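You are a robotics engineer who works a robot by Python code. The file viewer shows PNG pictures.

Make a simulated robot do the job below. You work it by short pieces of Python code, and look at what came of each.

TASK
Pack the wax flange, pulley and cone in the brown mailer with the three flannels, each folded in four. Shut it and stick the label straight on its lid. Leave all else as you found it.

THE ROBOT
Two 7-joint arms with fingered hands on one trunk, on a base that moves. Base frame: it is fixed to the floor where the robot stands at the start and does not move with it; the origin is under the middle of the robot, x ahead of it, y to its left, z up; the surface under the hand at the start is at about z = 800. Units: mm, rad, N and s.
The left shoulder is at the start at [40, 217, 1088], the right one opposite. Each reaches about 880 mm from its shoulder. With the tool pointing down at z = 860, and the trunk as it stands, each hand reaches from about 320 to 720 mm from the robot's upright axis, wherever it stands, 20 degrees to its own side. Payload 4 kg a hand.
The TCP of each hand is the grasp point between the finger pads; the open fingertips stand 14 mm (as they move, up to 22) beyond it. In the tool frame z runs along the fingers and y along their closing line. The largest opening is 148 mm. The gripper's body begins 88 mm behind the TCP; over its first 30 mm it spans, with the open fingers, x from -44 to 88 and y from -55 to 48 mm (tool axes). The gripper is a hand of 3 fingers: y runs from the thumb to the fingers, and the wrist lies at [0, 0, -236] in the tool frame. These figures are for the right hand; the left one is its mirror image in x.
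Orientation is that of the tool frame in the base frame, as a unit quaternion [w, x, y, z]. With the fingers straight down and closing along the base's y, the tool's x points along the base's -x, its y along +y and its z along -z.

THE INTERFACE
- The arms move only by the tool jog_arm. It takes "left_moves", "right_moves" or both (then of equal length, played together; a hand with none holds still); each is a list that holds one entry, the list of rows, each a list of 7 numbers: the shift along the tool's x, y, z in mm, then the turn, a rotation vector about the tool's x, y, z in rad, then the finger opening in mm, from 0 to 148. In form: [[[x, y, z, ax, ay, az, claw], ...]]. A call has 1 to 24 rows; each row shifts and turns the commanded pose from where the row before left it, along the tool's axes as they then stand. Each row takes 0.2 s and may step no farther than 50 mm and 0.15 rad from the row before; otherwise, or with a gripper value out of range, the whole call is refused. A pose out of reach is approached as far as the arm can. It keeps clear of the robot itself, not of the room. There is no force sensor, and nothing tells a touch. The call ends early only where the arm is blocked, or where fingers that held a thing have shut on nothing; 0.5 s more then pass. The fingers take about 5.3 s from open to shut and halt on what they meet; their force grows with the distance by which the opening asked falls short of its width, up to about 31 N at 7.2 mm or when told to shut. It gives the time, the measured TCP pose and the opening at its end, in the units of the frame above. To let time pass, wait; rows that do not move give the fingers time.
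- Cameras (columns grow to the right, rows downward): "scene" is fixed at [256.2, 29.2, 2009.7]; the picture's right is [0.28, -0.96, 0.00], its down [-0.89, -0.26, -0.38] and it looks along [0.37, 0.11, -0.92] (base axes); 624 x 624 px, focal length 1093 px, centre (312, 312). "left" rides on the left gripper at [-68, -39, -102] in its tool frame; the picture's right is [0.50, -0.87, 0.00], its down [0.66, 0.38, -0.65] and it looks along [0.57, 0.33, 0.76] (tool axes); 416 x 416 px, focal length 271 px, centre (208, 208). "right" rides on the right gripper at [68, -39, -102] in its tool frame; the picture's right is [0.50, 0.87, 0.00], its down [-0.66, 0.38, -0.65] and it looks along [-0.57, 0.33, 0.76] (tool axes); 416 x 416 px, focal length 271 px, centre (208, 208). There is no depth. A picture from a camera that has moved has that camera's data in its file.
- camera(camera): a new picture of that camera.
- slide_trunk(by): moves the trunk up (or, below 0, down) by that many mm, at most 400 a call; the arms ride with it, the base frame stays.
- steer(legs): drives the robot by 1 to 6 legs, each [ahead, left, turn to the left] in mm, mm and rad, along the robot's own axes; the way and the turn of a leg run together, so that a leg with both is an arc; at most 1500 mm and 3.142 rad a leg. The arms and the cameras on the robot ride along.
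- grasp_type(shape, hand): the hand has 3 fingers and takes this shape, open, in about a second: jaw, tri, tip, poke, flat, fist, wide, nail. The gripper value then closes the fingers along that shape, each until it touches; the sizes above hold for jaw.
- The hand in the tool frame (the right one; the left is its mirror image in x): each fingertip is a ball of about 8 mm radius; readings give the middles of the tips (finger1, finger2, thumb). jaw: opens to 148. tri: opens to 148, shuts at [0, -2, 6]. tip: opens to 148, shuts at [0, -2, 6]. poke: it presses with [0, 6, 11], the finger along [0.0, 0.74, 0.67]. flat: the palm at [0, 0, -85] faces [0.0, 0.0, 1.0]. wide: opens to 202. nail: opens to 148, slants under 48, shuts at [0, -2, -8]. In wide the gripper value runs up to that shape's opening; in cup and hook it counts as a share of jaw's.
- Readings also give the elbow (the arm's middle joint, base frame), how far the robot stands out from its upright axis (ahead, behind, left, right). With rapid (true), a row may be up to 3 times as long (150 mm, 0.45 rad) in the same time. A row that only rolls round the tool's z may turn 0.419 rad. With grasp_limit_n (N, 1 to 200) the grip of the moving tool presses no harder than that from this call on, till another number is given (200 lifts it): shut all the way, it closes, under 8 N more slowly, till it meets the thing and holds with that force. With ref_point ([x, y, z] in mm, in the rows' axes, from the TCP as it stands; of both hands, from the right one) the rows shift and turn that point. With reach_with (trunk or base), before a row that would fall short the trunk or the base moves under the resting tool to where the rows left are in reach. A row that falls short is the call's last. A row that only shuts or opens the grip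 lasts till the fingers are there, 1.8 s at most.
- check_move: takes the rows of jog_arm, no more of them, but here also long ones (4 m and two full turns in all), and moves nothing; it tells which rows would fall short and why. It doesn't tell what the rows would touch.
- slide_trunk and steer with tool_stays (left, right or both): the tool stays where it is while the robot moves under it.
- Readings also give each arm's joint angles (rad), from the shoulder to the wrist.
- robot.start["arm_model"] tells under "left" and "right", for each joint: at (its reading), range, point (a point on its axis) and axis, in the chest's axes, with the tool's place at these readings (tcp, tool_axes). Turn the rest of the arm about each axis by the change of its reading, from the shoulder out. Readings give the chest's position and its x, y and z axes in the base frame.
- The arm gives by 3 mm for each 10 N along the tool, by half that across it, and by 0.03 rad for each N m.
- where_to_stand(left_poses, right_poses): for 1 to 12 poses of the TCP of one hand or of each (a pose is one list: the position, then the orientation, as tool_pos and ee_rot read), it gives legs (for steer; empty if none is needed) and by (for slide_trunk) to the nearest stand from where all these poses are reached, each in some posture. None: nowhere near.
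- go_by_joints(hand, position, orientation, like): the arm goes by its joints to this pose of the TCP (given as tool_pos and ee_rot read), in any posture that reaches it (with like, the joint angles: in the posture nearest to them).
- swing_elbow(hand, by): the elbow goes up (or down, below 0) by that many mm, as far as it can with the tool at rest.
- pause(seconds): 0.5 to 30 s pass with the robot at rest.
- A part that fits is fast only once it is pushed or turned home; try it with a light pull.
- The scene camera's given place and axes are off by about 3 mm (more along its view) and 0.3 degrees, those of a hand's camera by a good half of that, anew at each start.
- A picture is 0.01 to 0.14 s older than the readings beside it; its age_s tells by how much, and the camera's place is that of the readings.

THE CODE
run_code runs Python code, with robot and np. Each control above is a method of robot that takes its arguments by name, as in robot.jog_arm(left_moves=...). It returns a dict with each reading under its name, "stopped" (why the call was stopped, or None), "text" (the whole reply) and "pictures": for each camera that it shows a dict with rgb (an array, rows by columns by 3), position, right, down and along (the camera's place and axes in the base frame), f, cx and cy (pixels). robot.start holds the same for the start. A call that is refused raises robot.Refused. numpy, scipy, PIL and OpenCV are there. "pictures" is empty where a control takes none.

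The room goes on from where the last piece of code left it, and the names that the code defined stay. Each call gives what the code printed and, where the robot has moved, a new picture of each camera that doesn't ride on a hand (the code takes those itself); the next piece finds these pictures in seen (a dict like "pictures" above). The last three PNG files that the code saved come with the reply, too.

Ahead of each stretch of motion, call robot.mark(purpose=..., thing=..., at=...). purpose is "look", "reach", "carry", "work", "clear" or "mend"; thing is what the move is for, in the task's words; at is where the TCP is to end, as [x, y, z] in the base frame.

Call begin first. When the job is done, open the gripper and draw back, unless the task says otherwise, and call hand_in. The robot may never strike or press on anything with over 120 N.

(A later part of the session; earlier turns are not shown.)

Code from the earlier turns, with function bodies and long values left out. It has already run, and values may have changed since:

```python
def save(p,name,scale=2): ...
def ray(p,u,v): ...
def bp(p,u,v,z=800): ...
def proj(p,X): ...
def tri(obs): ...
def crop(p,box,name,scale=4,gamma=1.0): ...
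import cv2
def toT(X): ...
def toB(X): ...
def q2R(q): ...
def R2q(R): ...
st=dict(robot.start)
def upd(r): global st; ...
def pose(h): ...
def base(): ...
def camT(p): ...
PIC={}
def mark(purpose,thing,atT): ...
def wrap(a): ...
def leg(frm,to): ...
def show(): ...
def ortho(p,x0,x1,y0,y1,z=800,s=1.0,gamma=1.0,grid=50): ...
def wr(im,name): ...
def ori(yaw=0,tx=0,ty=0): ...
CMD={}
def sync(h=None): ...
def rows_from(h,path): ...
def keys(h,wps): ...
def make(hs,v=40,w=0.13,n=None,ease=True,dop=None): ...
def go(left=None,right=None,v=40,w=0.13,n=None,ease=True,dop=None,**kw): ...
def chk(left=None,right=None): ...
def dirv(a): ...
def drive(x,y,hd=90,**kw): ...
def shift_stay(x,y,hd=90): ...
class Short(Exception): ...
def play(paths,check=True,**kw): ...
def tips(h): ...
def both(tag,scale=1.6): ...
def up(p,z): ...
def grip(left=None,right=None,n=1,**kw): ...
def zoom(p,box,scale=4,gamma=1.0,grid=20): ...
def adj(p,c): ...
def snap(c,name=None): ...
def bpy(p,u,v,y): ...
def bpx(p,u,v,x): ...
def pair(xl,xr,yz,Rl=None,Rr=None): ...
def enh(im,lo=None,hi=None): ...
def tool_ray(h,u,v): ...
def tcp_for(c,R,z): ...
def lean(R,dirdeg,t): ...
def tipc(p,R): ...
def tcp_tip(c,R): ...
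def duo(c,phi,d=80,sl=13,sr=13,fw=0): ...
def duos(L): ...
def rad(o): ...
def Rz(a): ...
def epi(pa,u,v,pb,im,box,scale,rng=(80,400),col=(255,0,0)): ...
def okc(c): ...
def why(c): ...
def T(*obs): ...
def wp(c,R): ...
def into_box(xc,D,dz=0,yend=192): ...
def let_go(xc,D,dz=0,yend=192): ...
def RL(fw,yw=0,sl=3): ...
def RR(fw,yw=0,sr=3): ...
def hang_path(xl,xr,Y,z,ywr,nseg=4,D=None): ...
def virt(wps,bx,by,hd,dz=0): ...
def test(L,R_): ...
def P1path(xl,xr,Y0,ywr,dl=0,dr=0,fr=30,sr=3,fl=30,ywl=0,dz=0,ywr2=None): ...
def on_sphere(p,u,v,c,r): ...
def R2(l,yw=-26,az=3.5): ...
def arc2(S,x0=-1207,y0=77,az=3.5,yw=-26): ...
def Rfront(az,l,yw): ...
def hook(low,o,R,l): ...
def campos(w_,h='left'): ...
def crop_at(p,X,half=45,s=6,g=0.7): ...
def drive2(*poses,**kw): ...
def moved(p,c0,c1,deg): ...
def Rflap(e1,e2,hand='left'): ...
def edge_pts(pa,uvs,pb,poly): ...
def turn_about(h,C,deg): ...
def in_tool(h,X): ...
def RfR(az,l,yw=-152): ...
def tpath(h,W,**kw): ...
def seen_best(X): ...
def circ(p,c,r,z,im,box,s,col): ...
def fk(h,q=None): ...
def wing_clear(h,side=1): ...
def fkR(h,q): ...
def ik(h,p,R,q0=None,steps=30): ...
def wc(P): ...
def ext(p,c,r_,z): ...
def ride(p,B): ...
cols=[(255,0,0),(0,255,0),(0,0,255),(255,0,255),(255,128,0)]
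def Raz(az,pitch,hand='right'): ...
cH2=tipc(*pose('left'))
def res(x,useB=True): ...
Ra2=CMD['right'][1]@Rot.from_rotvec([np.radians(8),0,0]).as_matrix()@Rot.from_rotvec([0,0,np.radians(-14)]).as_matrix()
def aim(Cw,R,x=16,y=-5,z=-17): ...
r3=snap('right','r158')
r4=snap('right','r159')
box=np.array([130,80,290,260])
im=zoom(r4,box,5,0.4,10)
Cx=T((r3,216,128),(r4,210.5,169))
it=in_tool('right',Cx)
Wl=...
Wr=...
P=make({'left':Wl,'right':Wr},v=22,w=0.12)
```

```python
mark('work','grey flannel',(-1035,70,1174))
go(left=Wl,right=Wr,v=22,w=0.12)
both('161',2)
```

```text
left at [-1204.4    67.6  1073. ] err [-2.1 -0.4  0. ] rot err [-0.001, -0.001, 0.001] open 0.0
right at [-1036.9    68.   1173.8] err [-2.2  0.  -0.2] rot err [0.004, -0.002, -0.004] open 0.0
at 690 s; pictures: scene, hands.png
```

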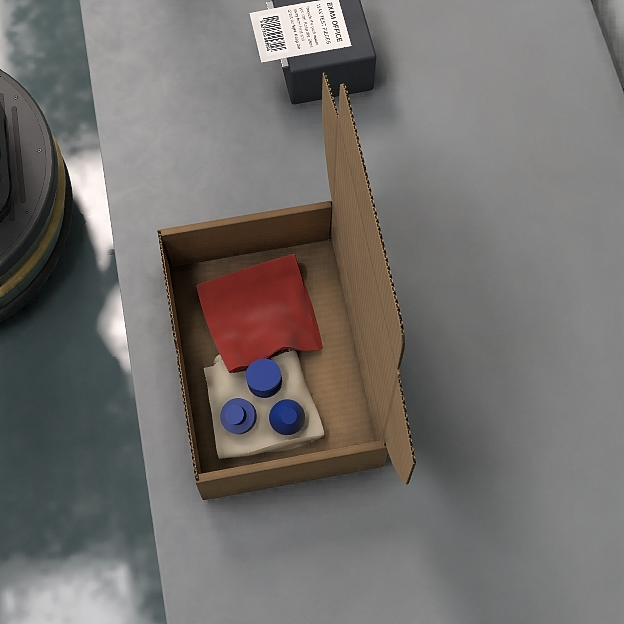

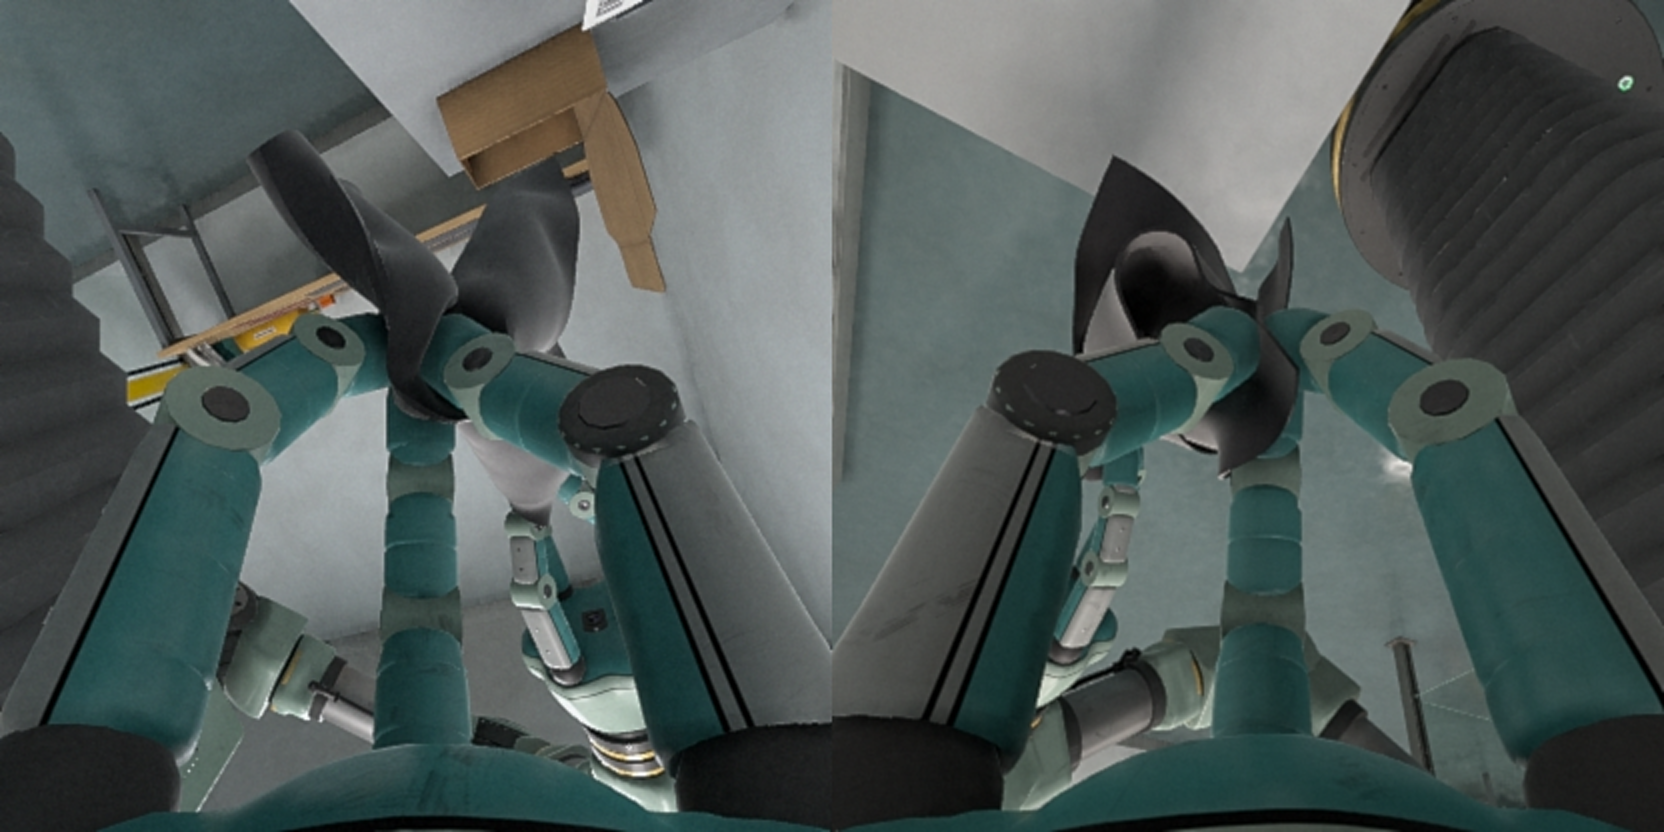

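```python
mark('clear','grey flannel',(-1245,35,990))
grip(left=36)
go(left=[wp((-1235,58,1045),lean(ori(2),0,68))+(38,),wp((-1245,35,985),Rz(4)@lean(ori(0),0,78))+(38,)],v=18)
both('162',2)
```

```text
left at [-1204.6    67.5  1073. ] err [-2.4 -0.5  0. ] rot err [-0.001, -0.001, 0.001] open 38.0
left at [-1252.9    31.7   986. ] err [-2.2 -0.9 -0.2] rot err [0.001, -0.002, 0.001] open 39.2
at 693 s; pictures: scene, hands.png
```

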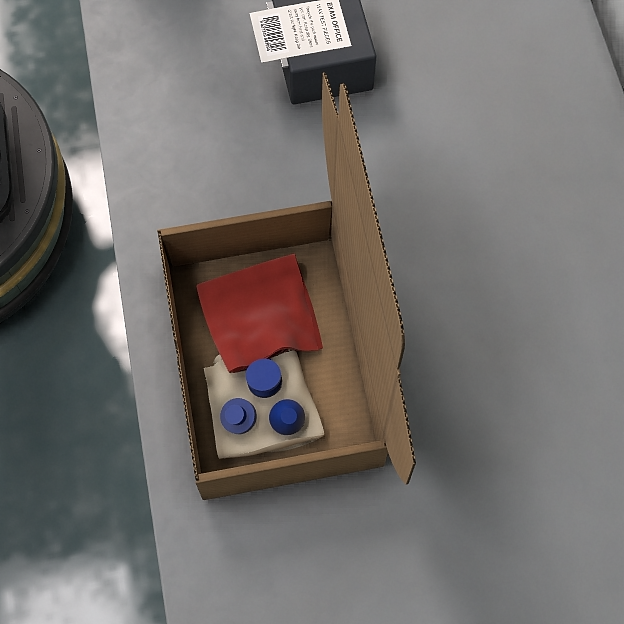

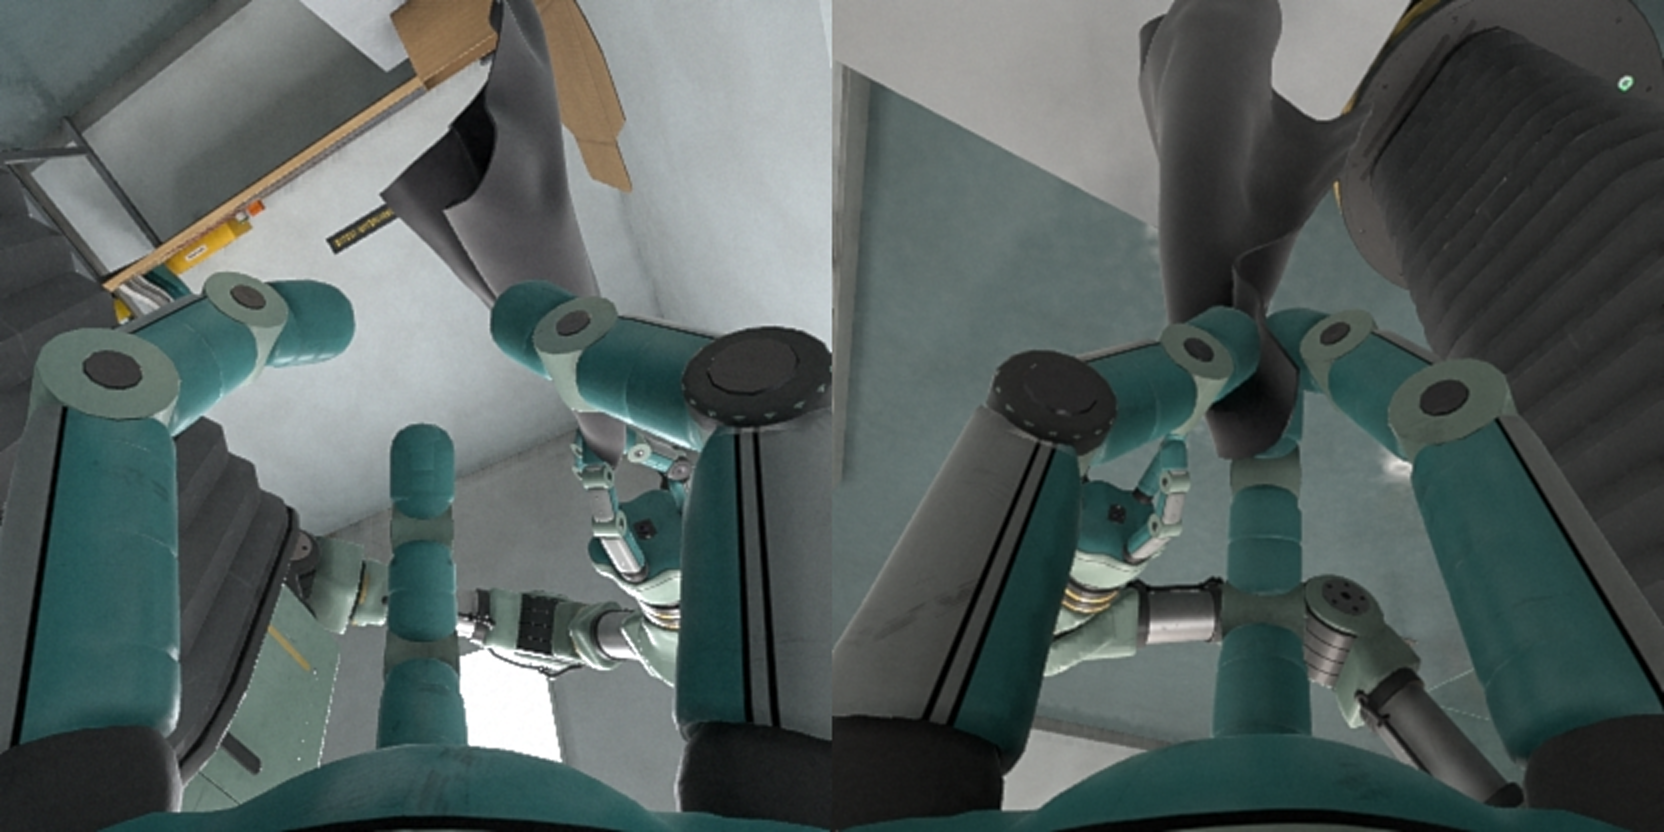

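```python
both('163',2); l=PIC['l163']; r=PIC['r163']; c0=tipc(*pose('right'))
bl=np.array([170,0,320,170]); im=zoom(l,bl,6,0.5,10); br=np.array([140,0,290,170]); im2=zoom(r,br,6,0.5,10)
for (u,v),c_ in zip([(191,97),(222,105),(224,62)],cols): epi(l,u,v,r,im2,br,6,(220,380),c_); cv2.circle(im,(int((u-170)*6),int(v*6)),4,c_,-1)
wr(np.hstack([im,im2]),'z1.png')
```

```text
at 697 s; pictures: hands.png, z1.png
```

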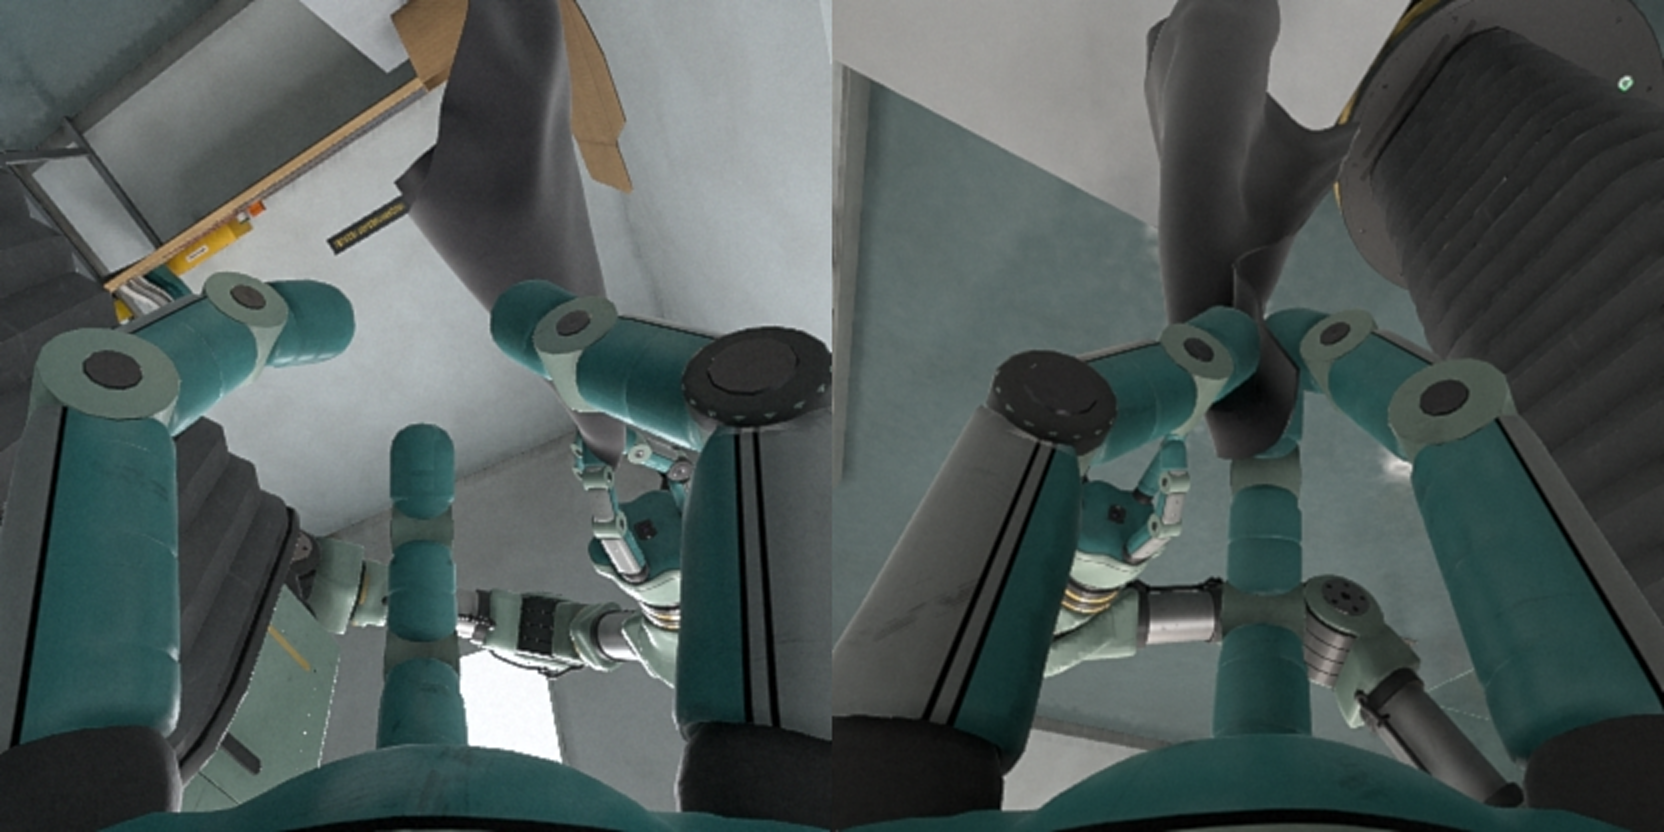

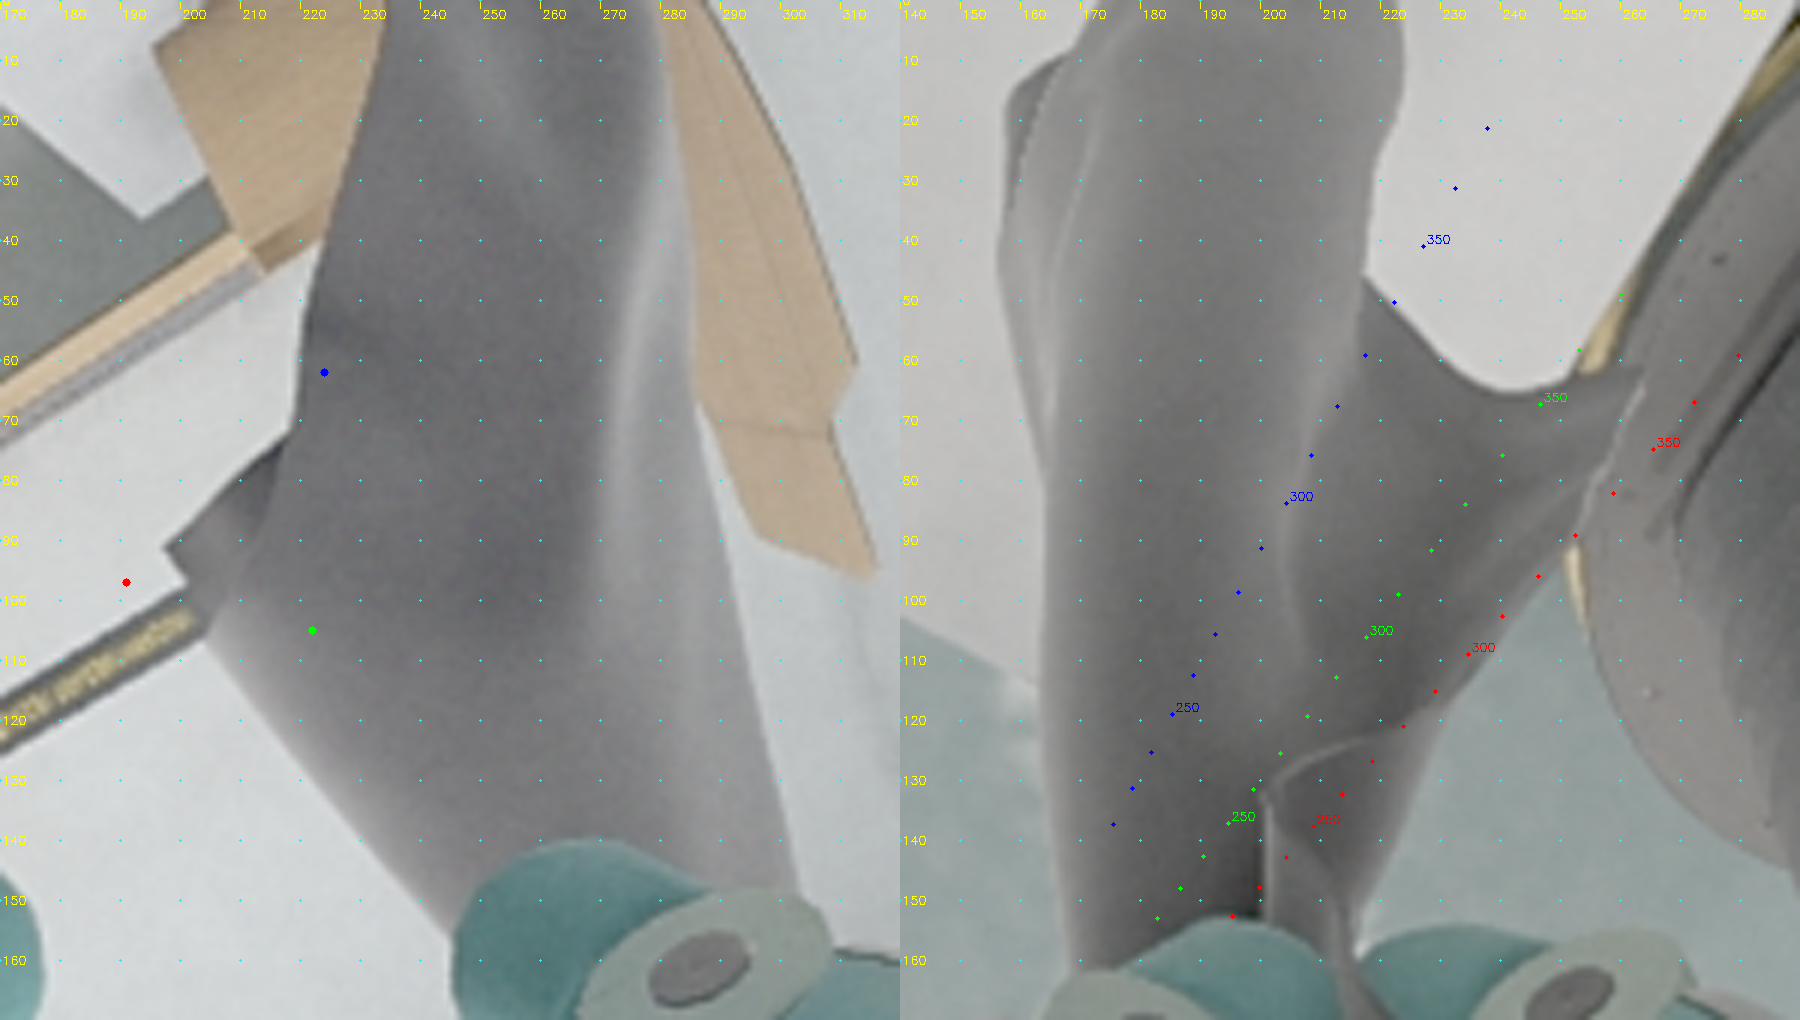

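```python
both('164',2); l=PIC['l164']; r=PIC['r164']
Bq=T((l,197,91),(r,264,61)); print(np.linalg.norm(Bq-c0),c0)
o,d=ray(l,204,106); d=d/np.linalg.norm(d)
for t in range(240,340,15): X=o+d*t; print(t,np.round(X),round(np.linalg.norm(X-c0)),np.round(proj(r,X)))
```

```text
[-1013.    20.   953.] err 0.3 from left 242
221.2240532331586 [-1037.24    70.1   1167.62]
240 [-1132.    33.   962.] 229 [200. 145.]
255 [-1117.    31.   963.] 223 [207. 137.]
270 [-1102.    29.   965.] 217 [214. 129.]
285 [-1087.    28.   966.] 212 [222. 120.]
300 [-1072.    26.   967.] 208 [230. 111.]
315 [-1058.    24.   969.] 205 [239. 101.]
330 [-1043.    22.   970.] 203 [248.  91.]
at 697 s; pictures: hands.png
```

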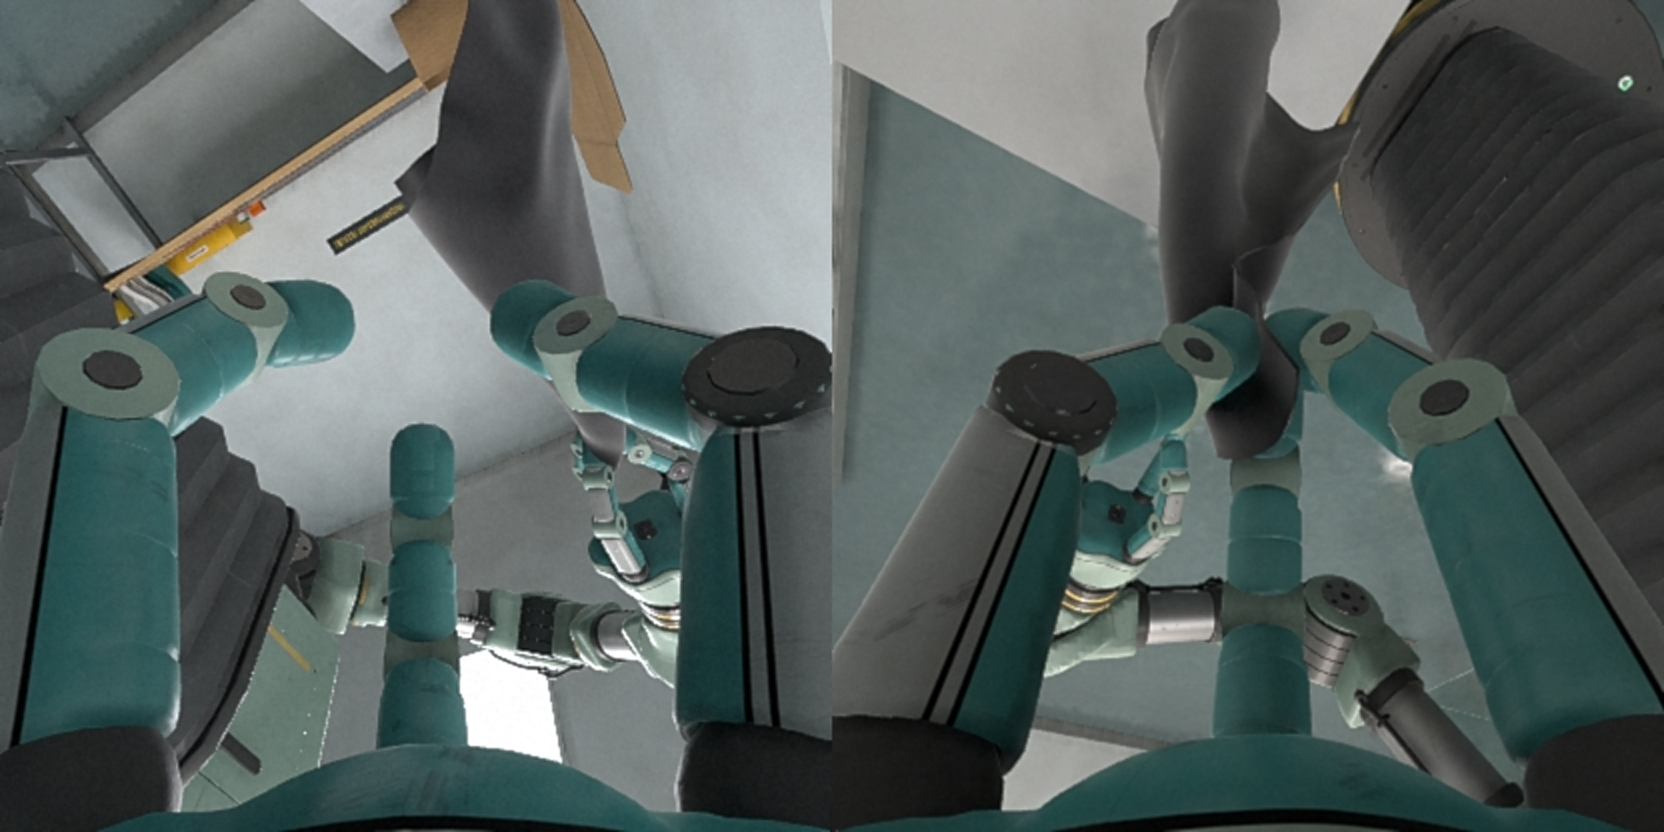

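```python
mark('reach','grey flannel',(-1090,50,965))
show()
dg=-65
Wr=[turn_about('right',c0,dg)]
go(left=[wp((-1215,30,990),Rz(8)@lean(ori(0),0,74))+(38,)],right=[Wr[0]+(0,)],v=15,w=0.08)
import time; time.sleep(1.0)
both('165',2); l=PIC['l165']; r=PIC['r165']; c1=tipc(*pose('right'))
bl=np.array([150,0,320,200]); wr(zoom(l,bl,5,0.45,10),'z1.png')
```

```text
t 692.8 base [-1058.  -421.] 89.9 chest z 1304.9
left [-1252.9    31.7   986. ] y [ 0.07 -1.   -0.  ] z [ 0.98  0.07 -0.21] open 39.2 jaw q [0.274, 0.426, 0.143, 1.489, 2.492, -2.119, -2.187] elb [-1426.  -259.   995.]
right [-1036.9    68.1  1173.6] y [-0. -1. -0.] z [-0.05  0.   -1.  ] open 0.0 jaw q [2.365, 0.019, -2.461, 1.621, -0.836, 1.073, 0.56] elb [-849. -108. 1550.]
left at [-1223.2    26.3   991.2] err [-2.8 -0.9 -0.5] rot err [0.001, 0.001, 0.003] open 39.2
right at [-1040.1    67.4  1173.9] err [-2.   0.5 -0.1] rot err [0.002, -0.008, -0.0] open 0.0
at 702 s; pictures: scene, hands.png, z1.png
```

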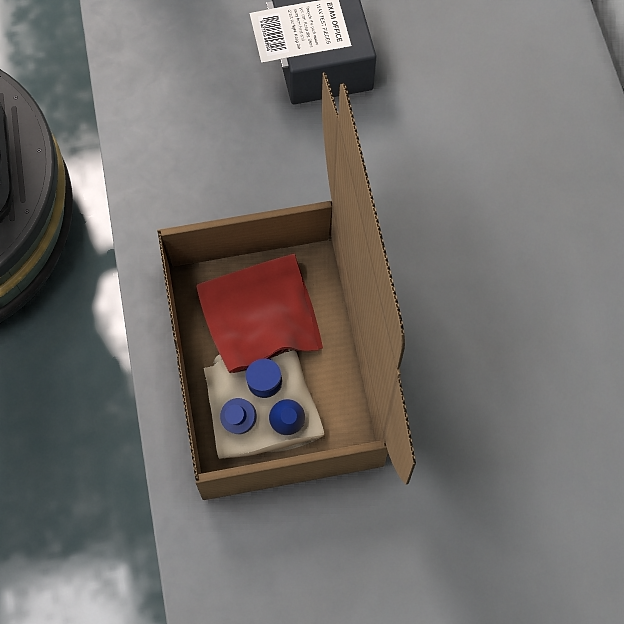

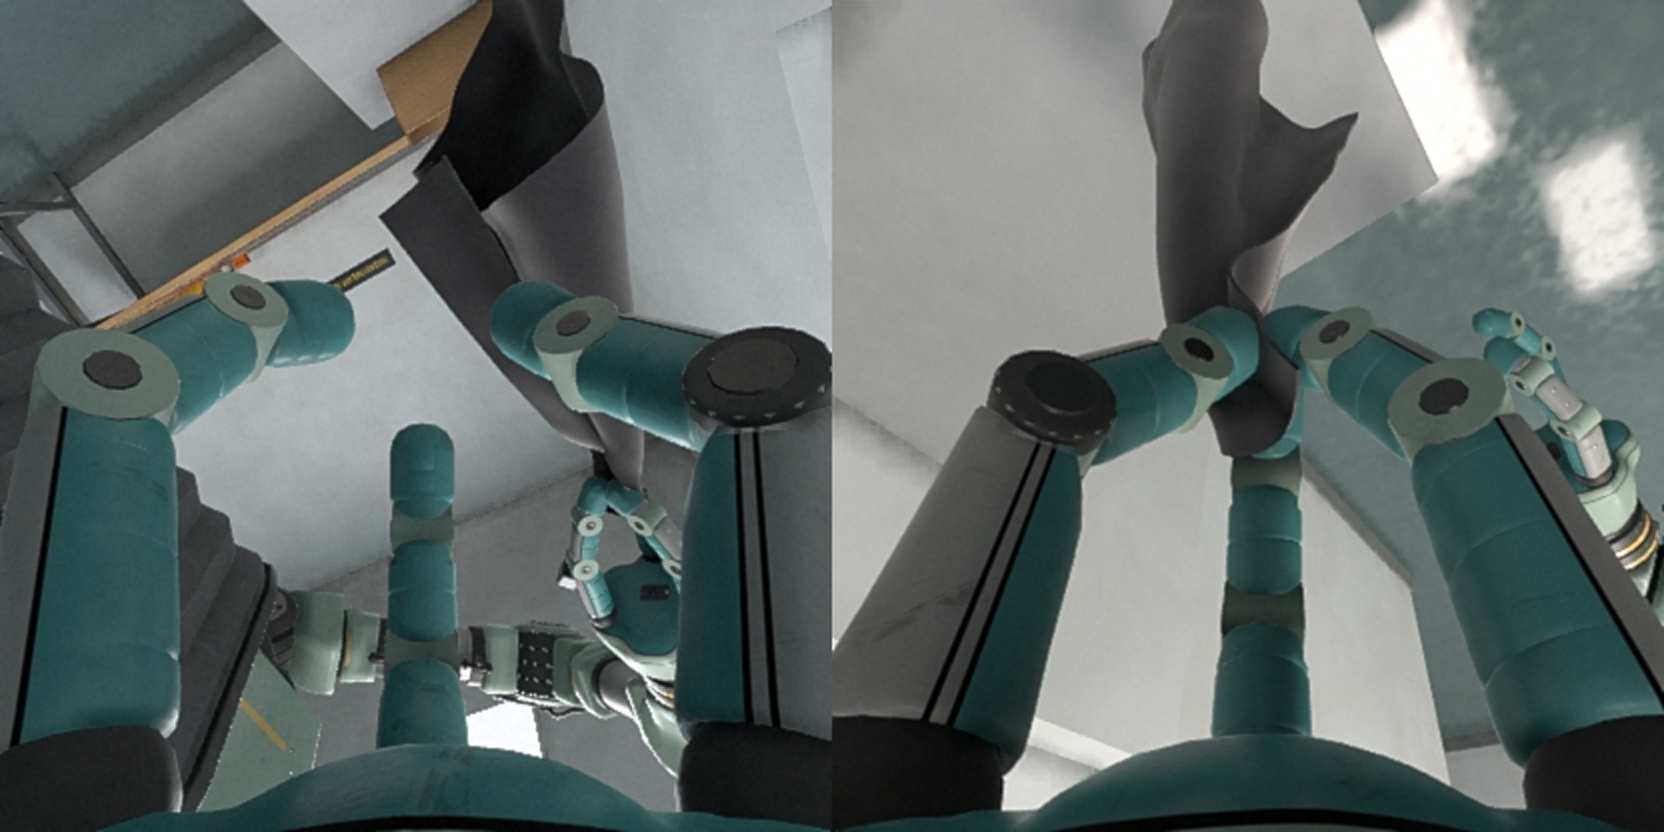

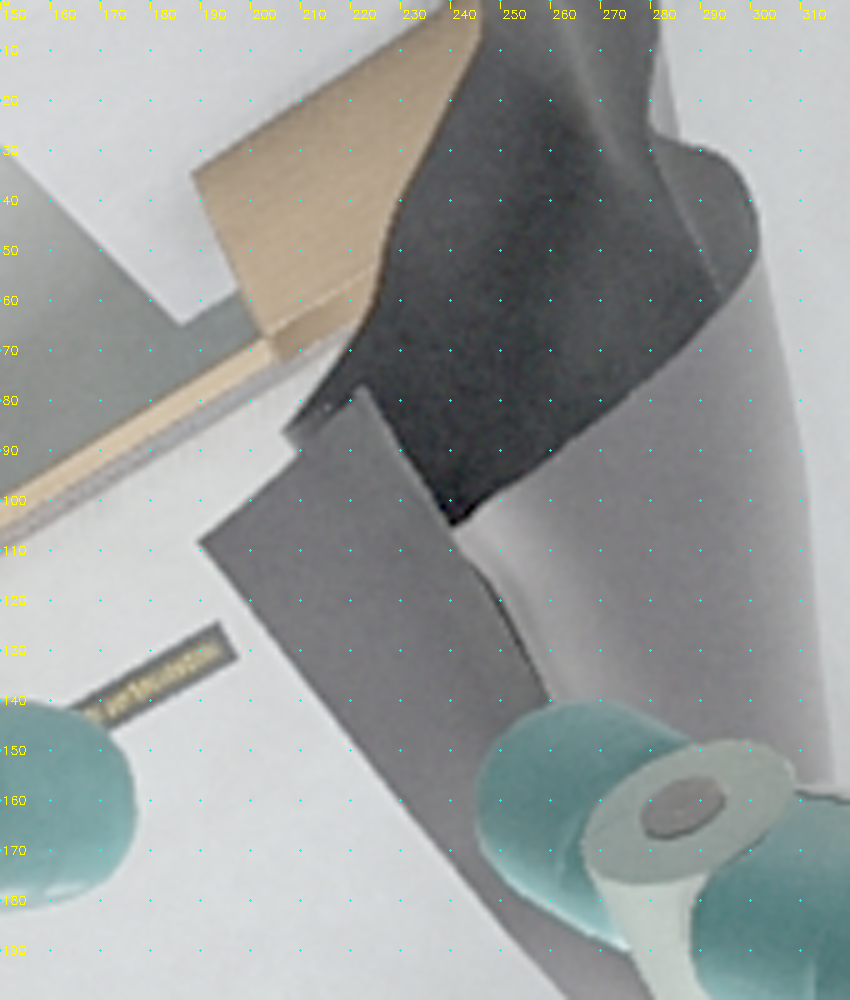

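```python
both('166',2); l=PIC['l166']; r=PIC['r166']
bl=np.array([180,20,330,250]); im=zoom(l,bl,4.6,0.4,10); br=np.array([160,20,310,250]); im2=zoom(r,br,4.6,0.45,10)
for (u,v),c_ in zip([(190,108),(222,77),(207,86),(240,105),(300,50)],cols):
    epi(l,u,v,r,im2,br,4.6,(200,360),c_); cv2.circle(im,(int((u-180)*4.6),int((v-20)*4.6)),4,c_,-1)
    o,d=ray(l,u,v); d=d/np.linalg.norm(d); print((u,v),[(t,np.round(o+d*t).astype(int).tolist(),round(np.linalg.norm(o+d*t-c1))) for t in (230,255,280,305)])
wr(np.hstack([im,im2]),'z1.png')
print(c1,Rz(dg)@(Bq-c0)+c1,proj(l,Rz(dg)@(Bq-c0)+c1))
```

```text
(190, 108) [(230, [-1115, 26, 955], 230), (255, [-1090, 24, 955], 224), (280, [-1065, 21, 955], 220), (305, [-1040, 19, 955], 218)]
(222, 77) [(230, [-1114, 59, 947], 234), (255, [-1089, 60, 947], 227), (280, [-1064, 61, 946], 224), (305, [-1039, 62, 945], 223)]
(207, 86) [(230, [-1114, 46, 947], 234), (255, [-1089, 45, 947], 228), (280, [-1064, 45, 946], 225), (305, [-1039, 45, 945], 224)]
(240, 105) [(230, [-1115, 62, 972], 211), (255, [-1090, 63, 974], 201), (280, [-1065, 65, 976], 194), (305, [-1041, 67, 978], 190)]
(300, 50) [(230, [-1124, 114, 959], 231), (255, [-1100, 121, 959], 224), (280, [-1076, 129, 960], 220), (305, [-1052, 136, 960], 219)]
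[-1038.36    68.58  1167.92] [-1073.56    25.8    953.75] [192.63 104.84]
at 703 s; pictures: hands.png, z1.png
```

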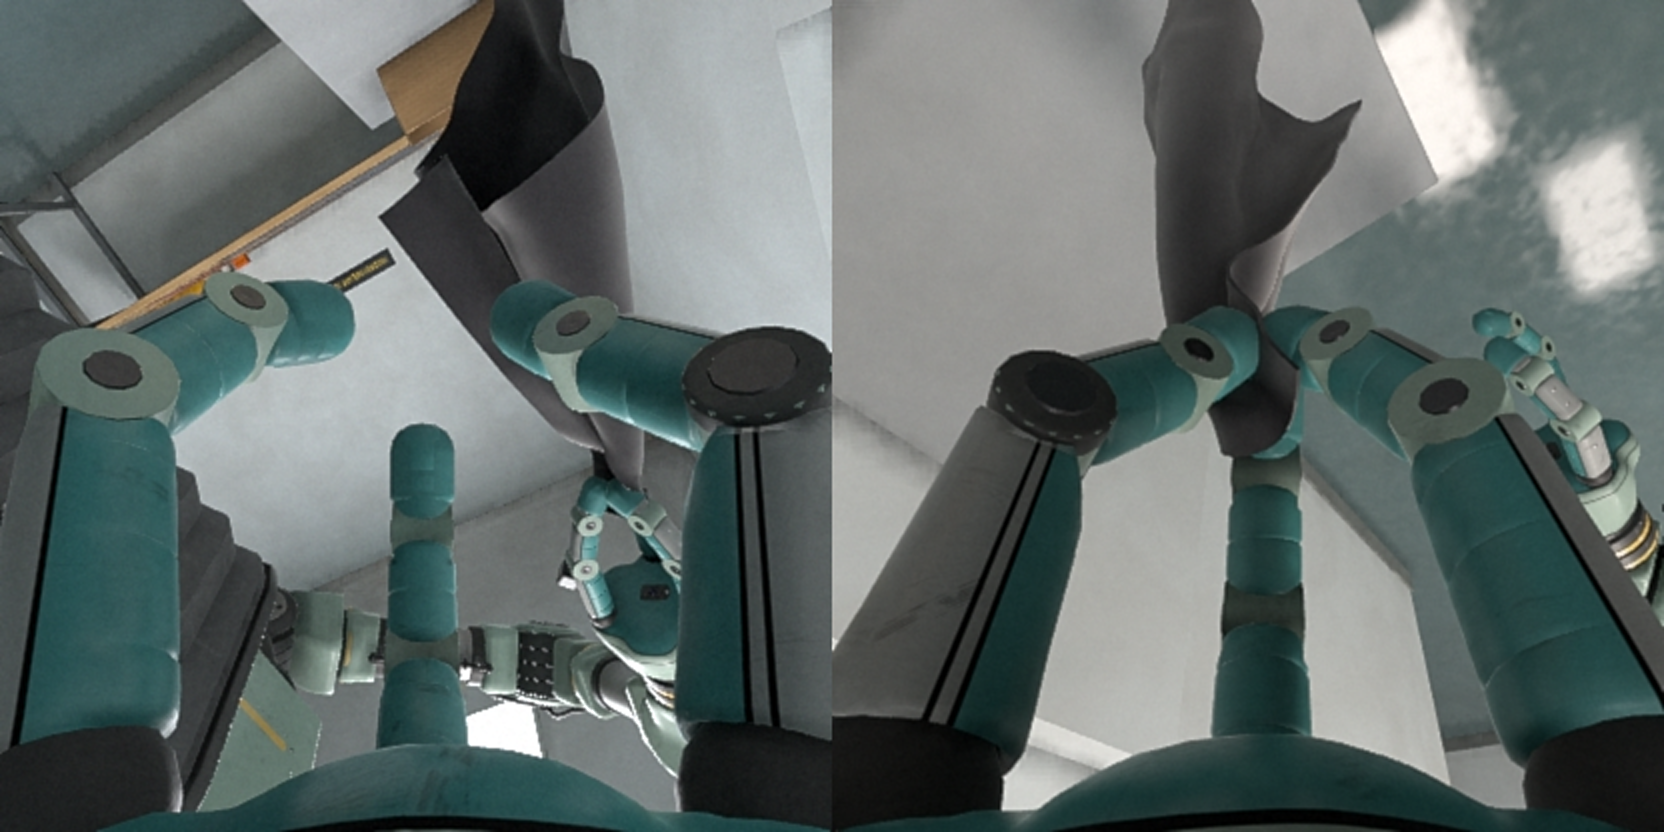

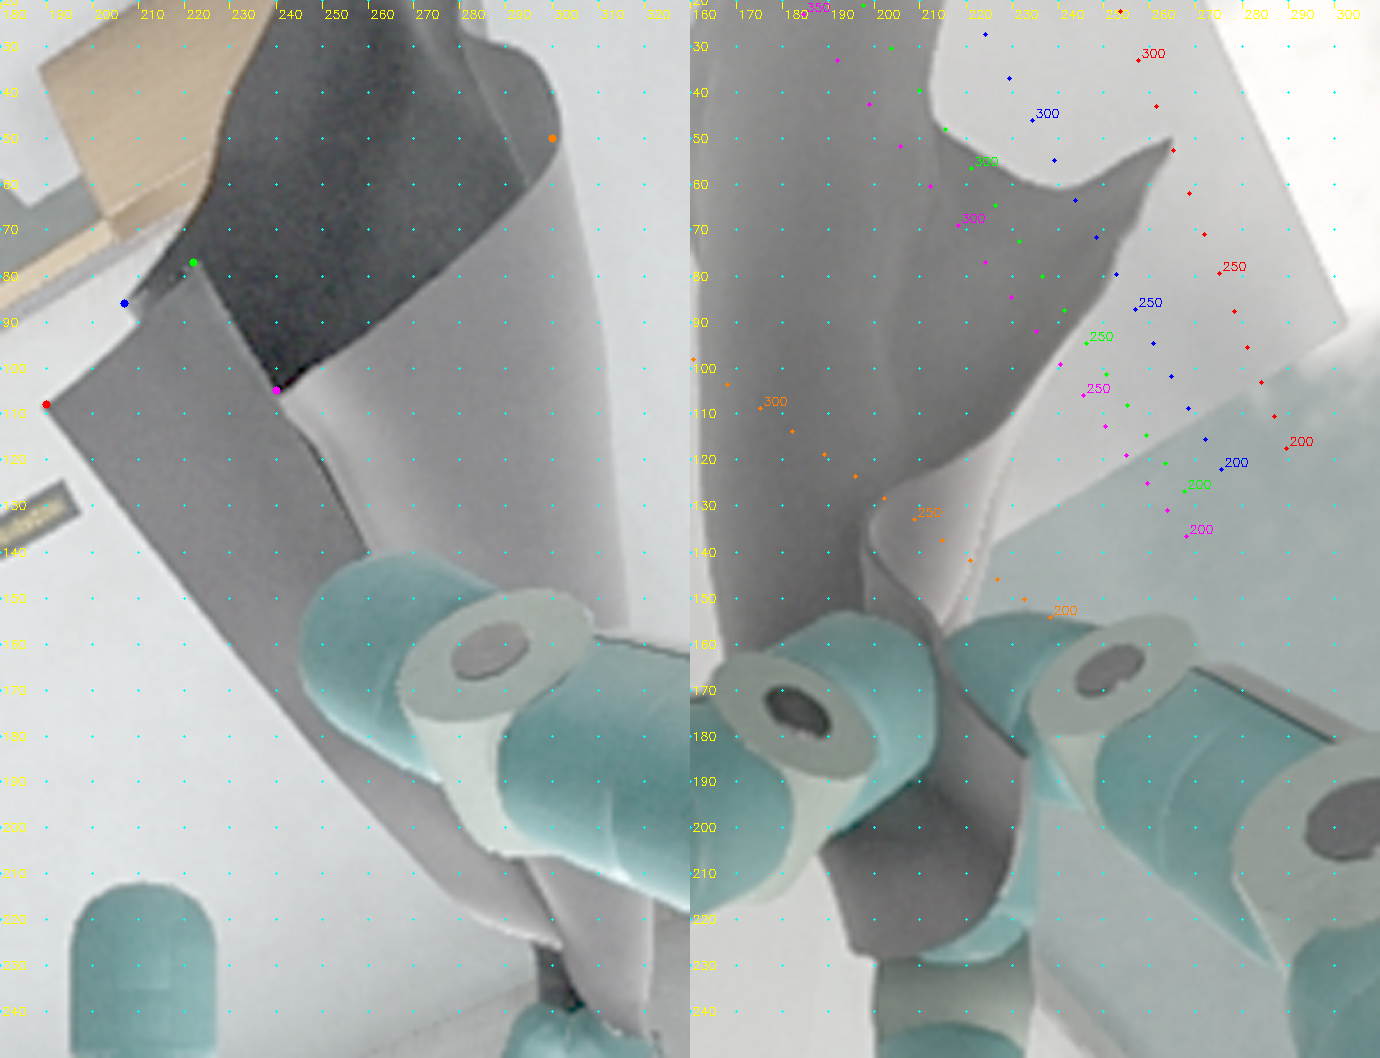

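```python
show()
rm=moved(PIC['l164'],c0,c1,dg)
o,d=ray(l,240,105); d=d/np.linalg.norm(d)
for t in (225,240,255,270,285): print(t,np.round(o+d*t),np.round(proj(rm,o+d*t)))
print('bottom edge of D'); Eb=edge_pts(l,[(250,99),(262,90),(275,79),(290,65),(300,52)],rm,[(204,106),(210,94),(216,80),(219,65),(222,45),(228,22),(234,0)])
for a in (-50,-70,-90): print(a,test(None,[turn_about('right',c1,a/2)+(0,),turn_about('right',c1,a)+(0,)]))
```

```text
t 700.7 base [-1058.  -421.] 89.9 chest z 1305.5
left [-1223.2    26.3   991.2] y [ 0.14 -0.99 -0.  ] z [ 0.95  0.14 -0.28] open 39.2 jaw q [0.218, 0.353, 0.18, 1.688, 2.316, -2.047, -2.08] elb [-1402.  -274.   980.]
right [-1040.1    67.4  1173.9] y [-0.91 -0.42 -0.01] z [-0.01  0.05 -1.  ] open 0.0 jaw q [2.271, 0.105, -2.258, 1.648, -1.185, 1.21, 1.901] elb [-822.  -89. 1527.]
225 [-1120.    62.   971.] [180. 124.]
240 [-1105.    62.   973.] [192. 117.]
255 [-1090.    63.   974.] [204. 111.]
270 [-1075.    64.   975.] [216. 105.]
285 [-1060.    65.   976.] [227.  99.]
bottom edge of D
(250, 99) [-1091.    73.   974.] 5.0
(262, 90) [-1094.    85.   972.] 4.4
(275, 79) [-1098.    97.   969.] 2.9
(290, 65) [-1103.   110.   965.] 0.2
(300, 52) [-1100.   121.   961.] 0.0
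-50 (True, [])
-70 (True, [])
-90 (True, [])
at 703 s; pictures: scene
```

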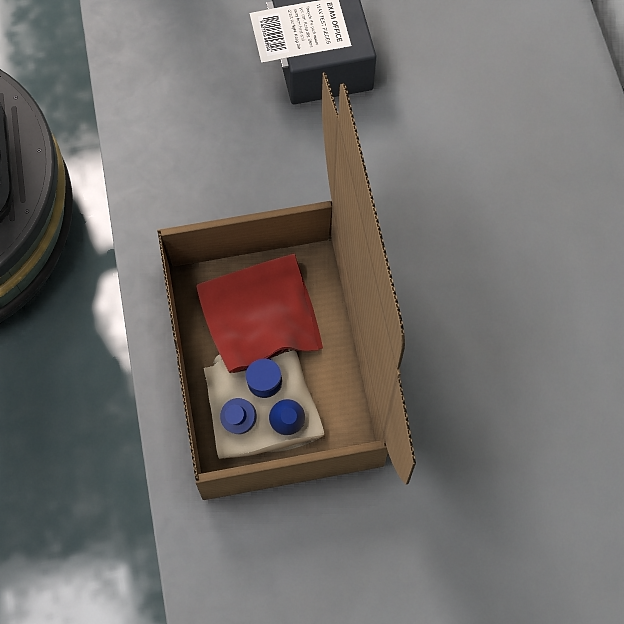

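```python
dg2=-65; D1=np.array([-1083,63,974.]); Dn=Rz(dg2)@(D1-c1)+c1
Rb=Raz(33,-16,'left'); pre=Dn+[0,0,10]-105*Rb[:,2]
print(np.round(Dn),np.round(pre),test([wp(pre,Rb)+(38,),wp(Dn+17*Rb[:,2],Rb)+(38,)],None))
go(left=[wp(pre,Rb)+(38,)],right=[turn_about('right',c1,dg2)+(0,)],v=15,w=0.08)
time.sleep(1.5)
both('167',2); l2=PIC['l167']; r2=PIC['r167']; c2=tipc(*pose('right'))
bl=np.array([130,0,330,220]); wr(zoom(l2,bl,4.6,0.45,10),'z1.png'); print(np.round(proj(l2,Dn)))
```

```text
[-1062.   107.   974.] [-1147.    52.  1013.] (True, [])
left at [-1153.5    46.3  1014.5] err [-2.8 -0.6 -0.1] rot err [0.003, -0.004, 0.002] open 39.4
right at [-1040.5    68.1  1173.6] err [-0.8  0.5 -0.4] rot err [-0.002, -0.006, 0.001] open 0.0
[205.  92.]
at 707 s; pictures: scene, hands.png, z1.png
```

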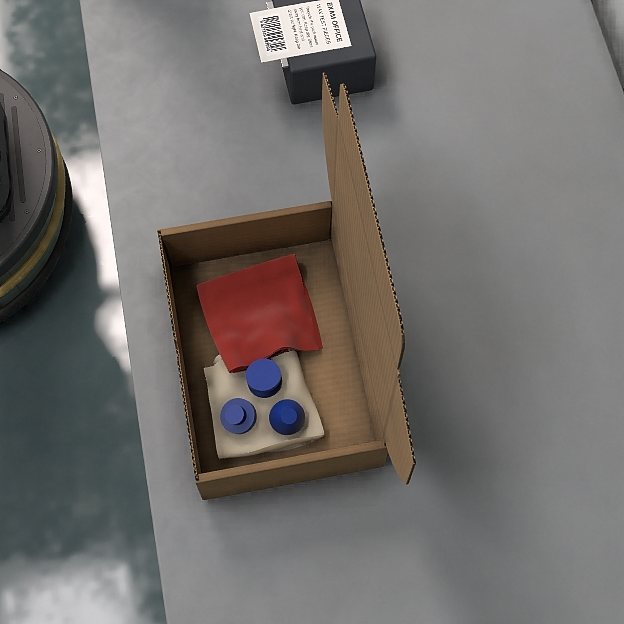

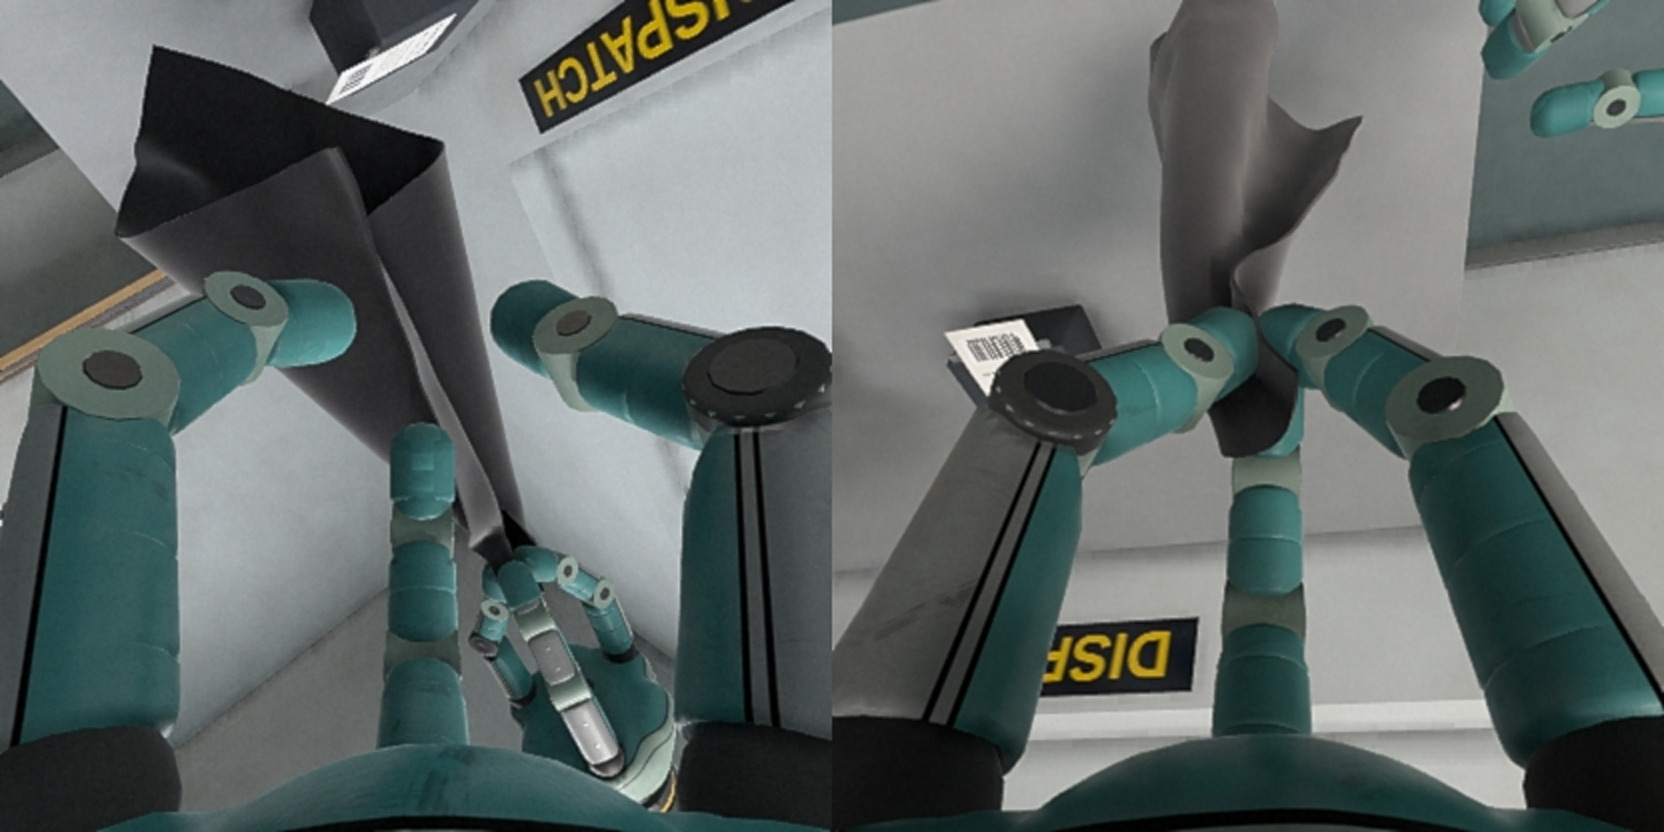

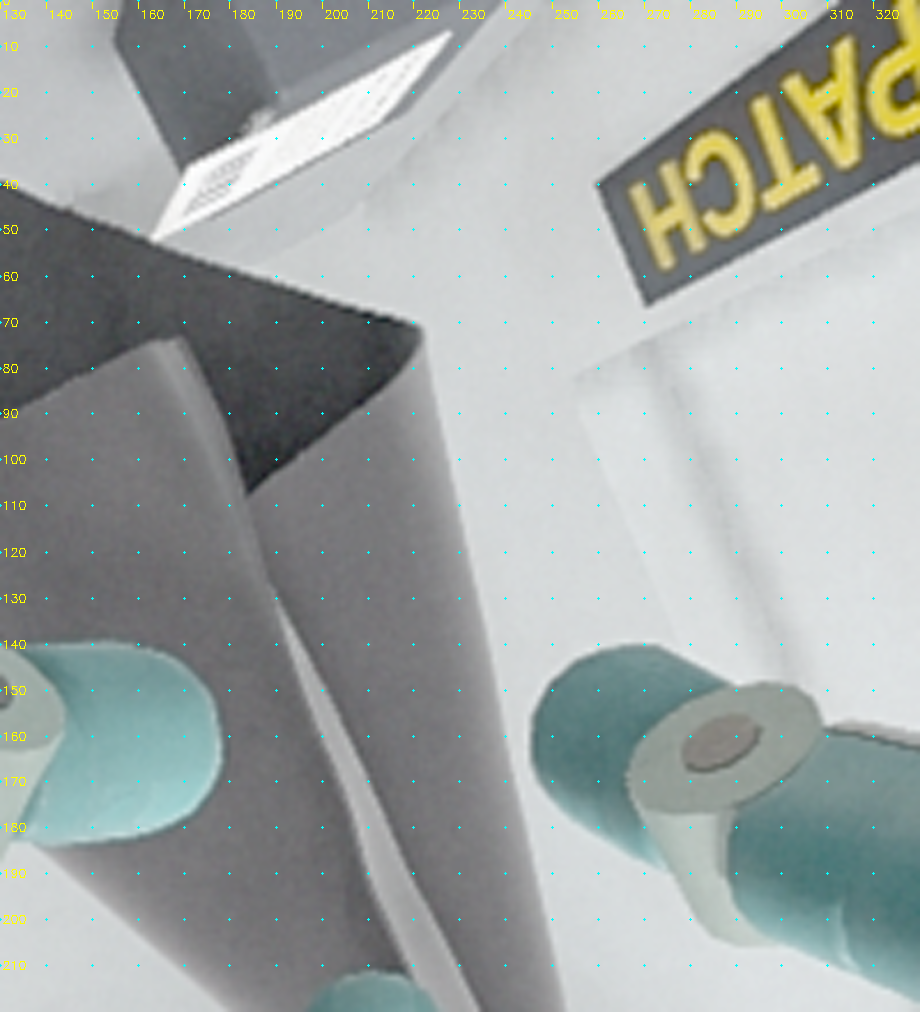

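```python
both('168',2); l2=PIC['l168']; r2=PIC['r168']
lm=moved(PIC['l166'],c1,c2,dg2)
for a_,b_ in [((190,108),(58,118)),((222,77),(167,73)),((300,50),(221,72)),((240,105),(183,107)),((207,86),(67,80))]:
    X=T((lm,)+a_,(l2,)+b_); print('   ',a_,b_,np.round(X-c2),round(np.linalg.norm(X-c2)))
X=T((l2,58,118),(r2,265,58)); print(np.round(X-c2))
wr(zoom(l2,[40,0,300,320],3.3,0.35,20),'z1.png')
wr(np.hstack([zoom(l2,[200,200,300,300],8,0.4,10),zoom(r2,[170,100,270,200],8,0.4,10)]),'z2.png')
```

```text
[-1071.     6.   949.] err 8.5 from left 113
    (190, 108) (58, 118) [ -32.  -61. -218.] 229
[-1057.    88.   947.] err 2.1 from left 125
    (222, 77) (167, 73) [ -18.   21. -220.] 222
[-1020.   149.   962.] err 4.2 from left 176
    (300, 50) (221, 72) [  19.   82. -205.] 222
[-1052.    88.   975.] err 0.3 from left 116
    (240, 105) (183, 107) [ -14.   21. -192.] 194
[-1049.    25.   933.] err 15.3 from left 134
    (207, 86) (67, 80) [ -10.  -42. -235.] 238
[-1094.    40.   956.] err 62.4 from left 83
[ -55.  -27. -211.]
at 707 s; pictures: hands.png, z1.png, z2.png
```

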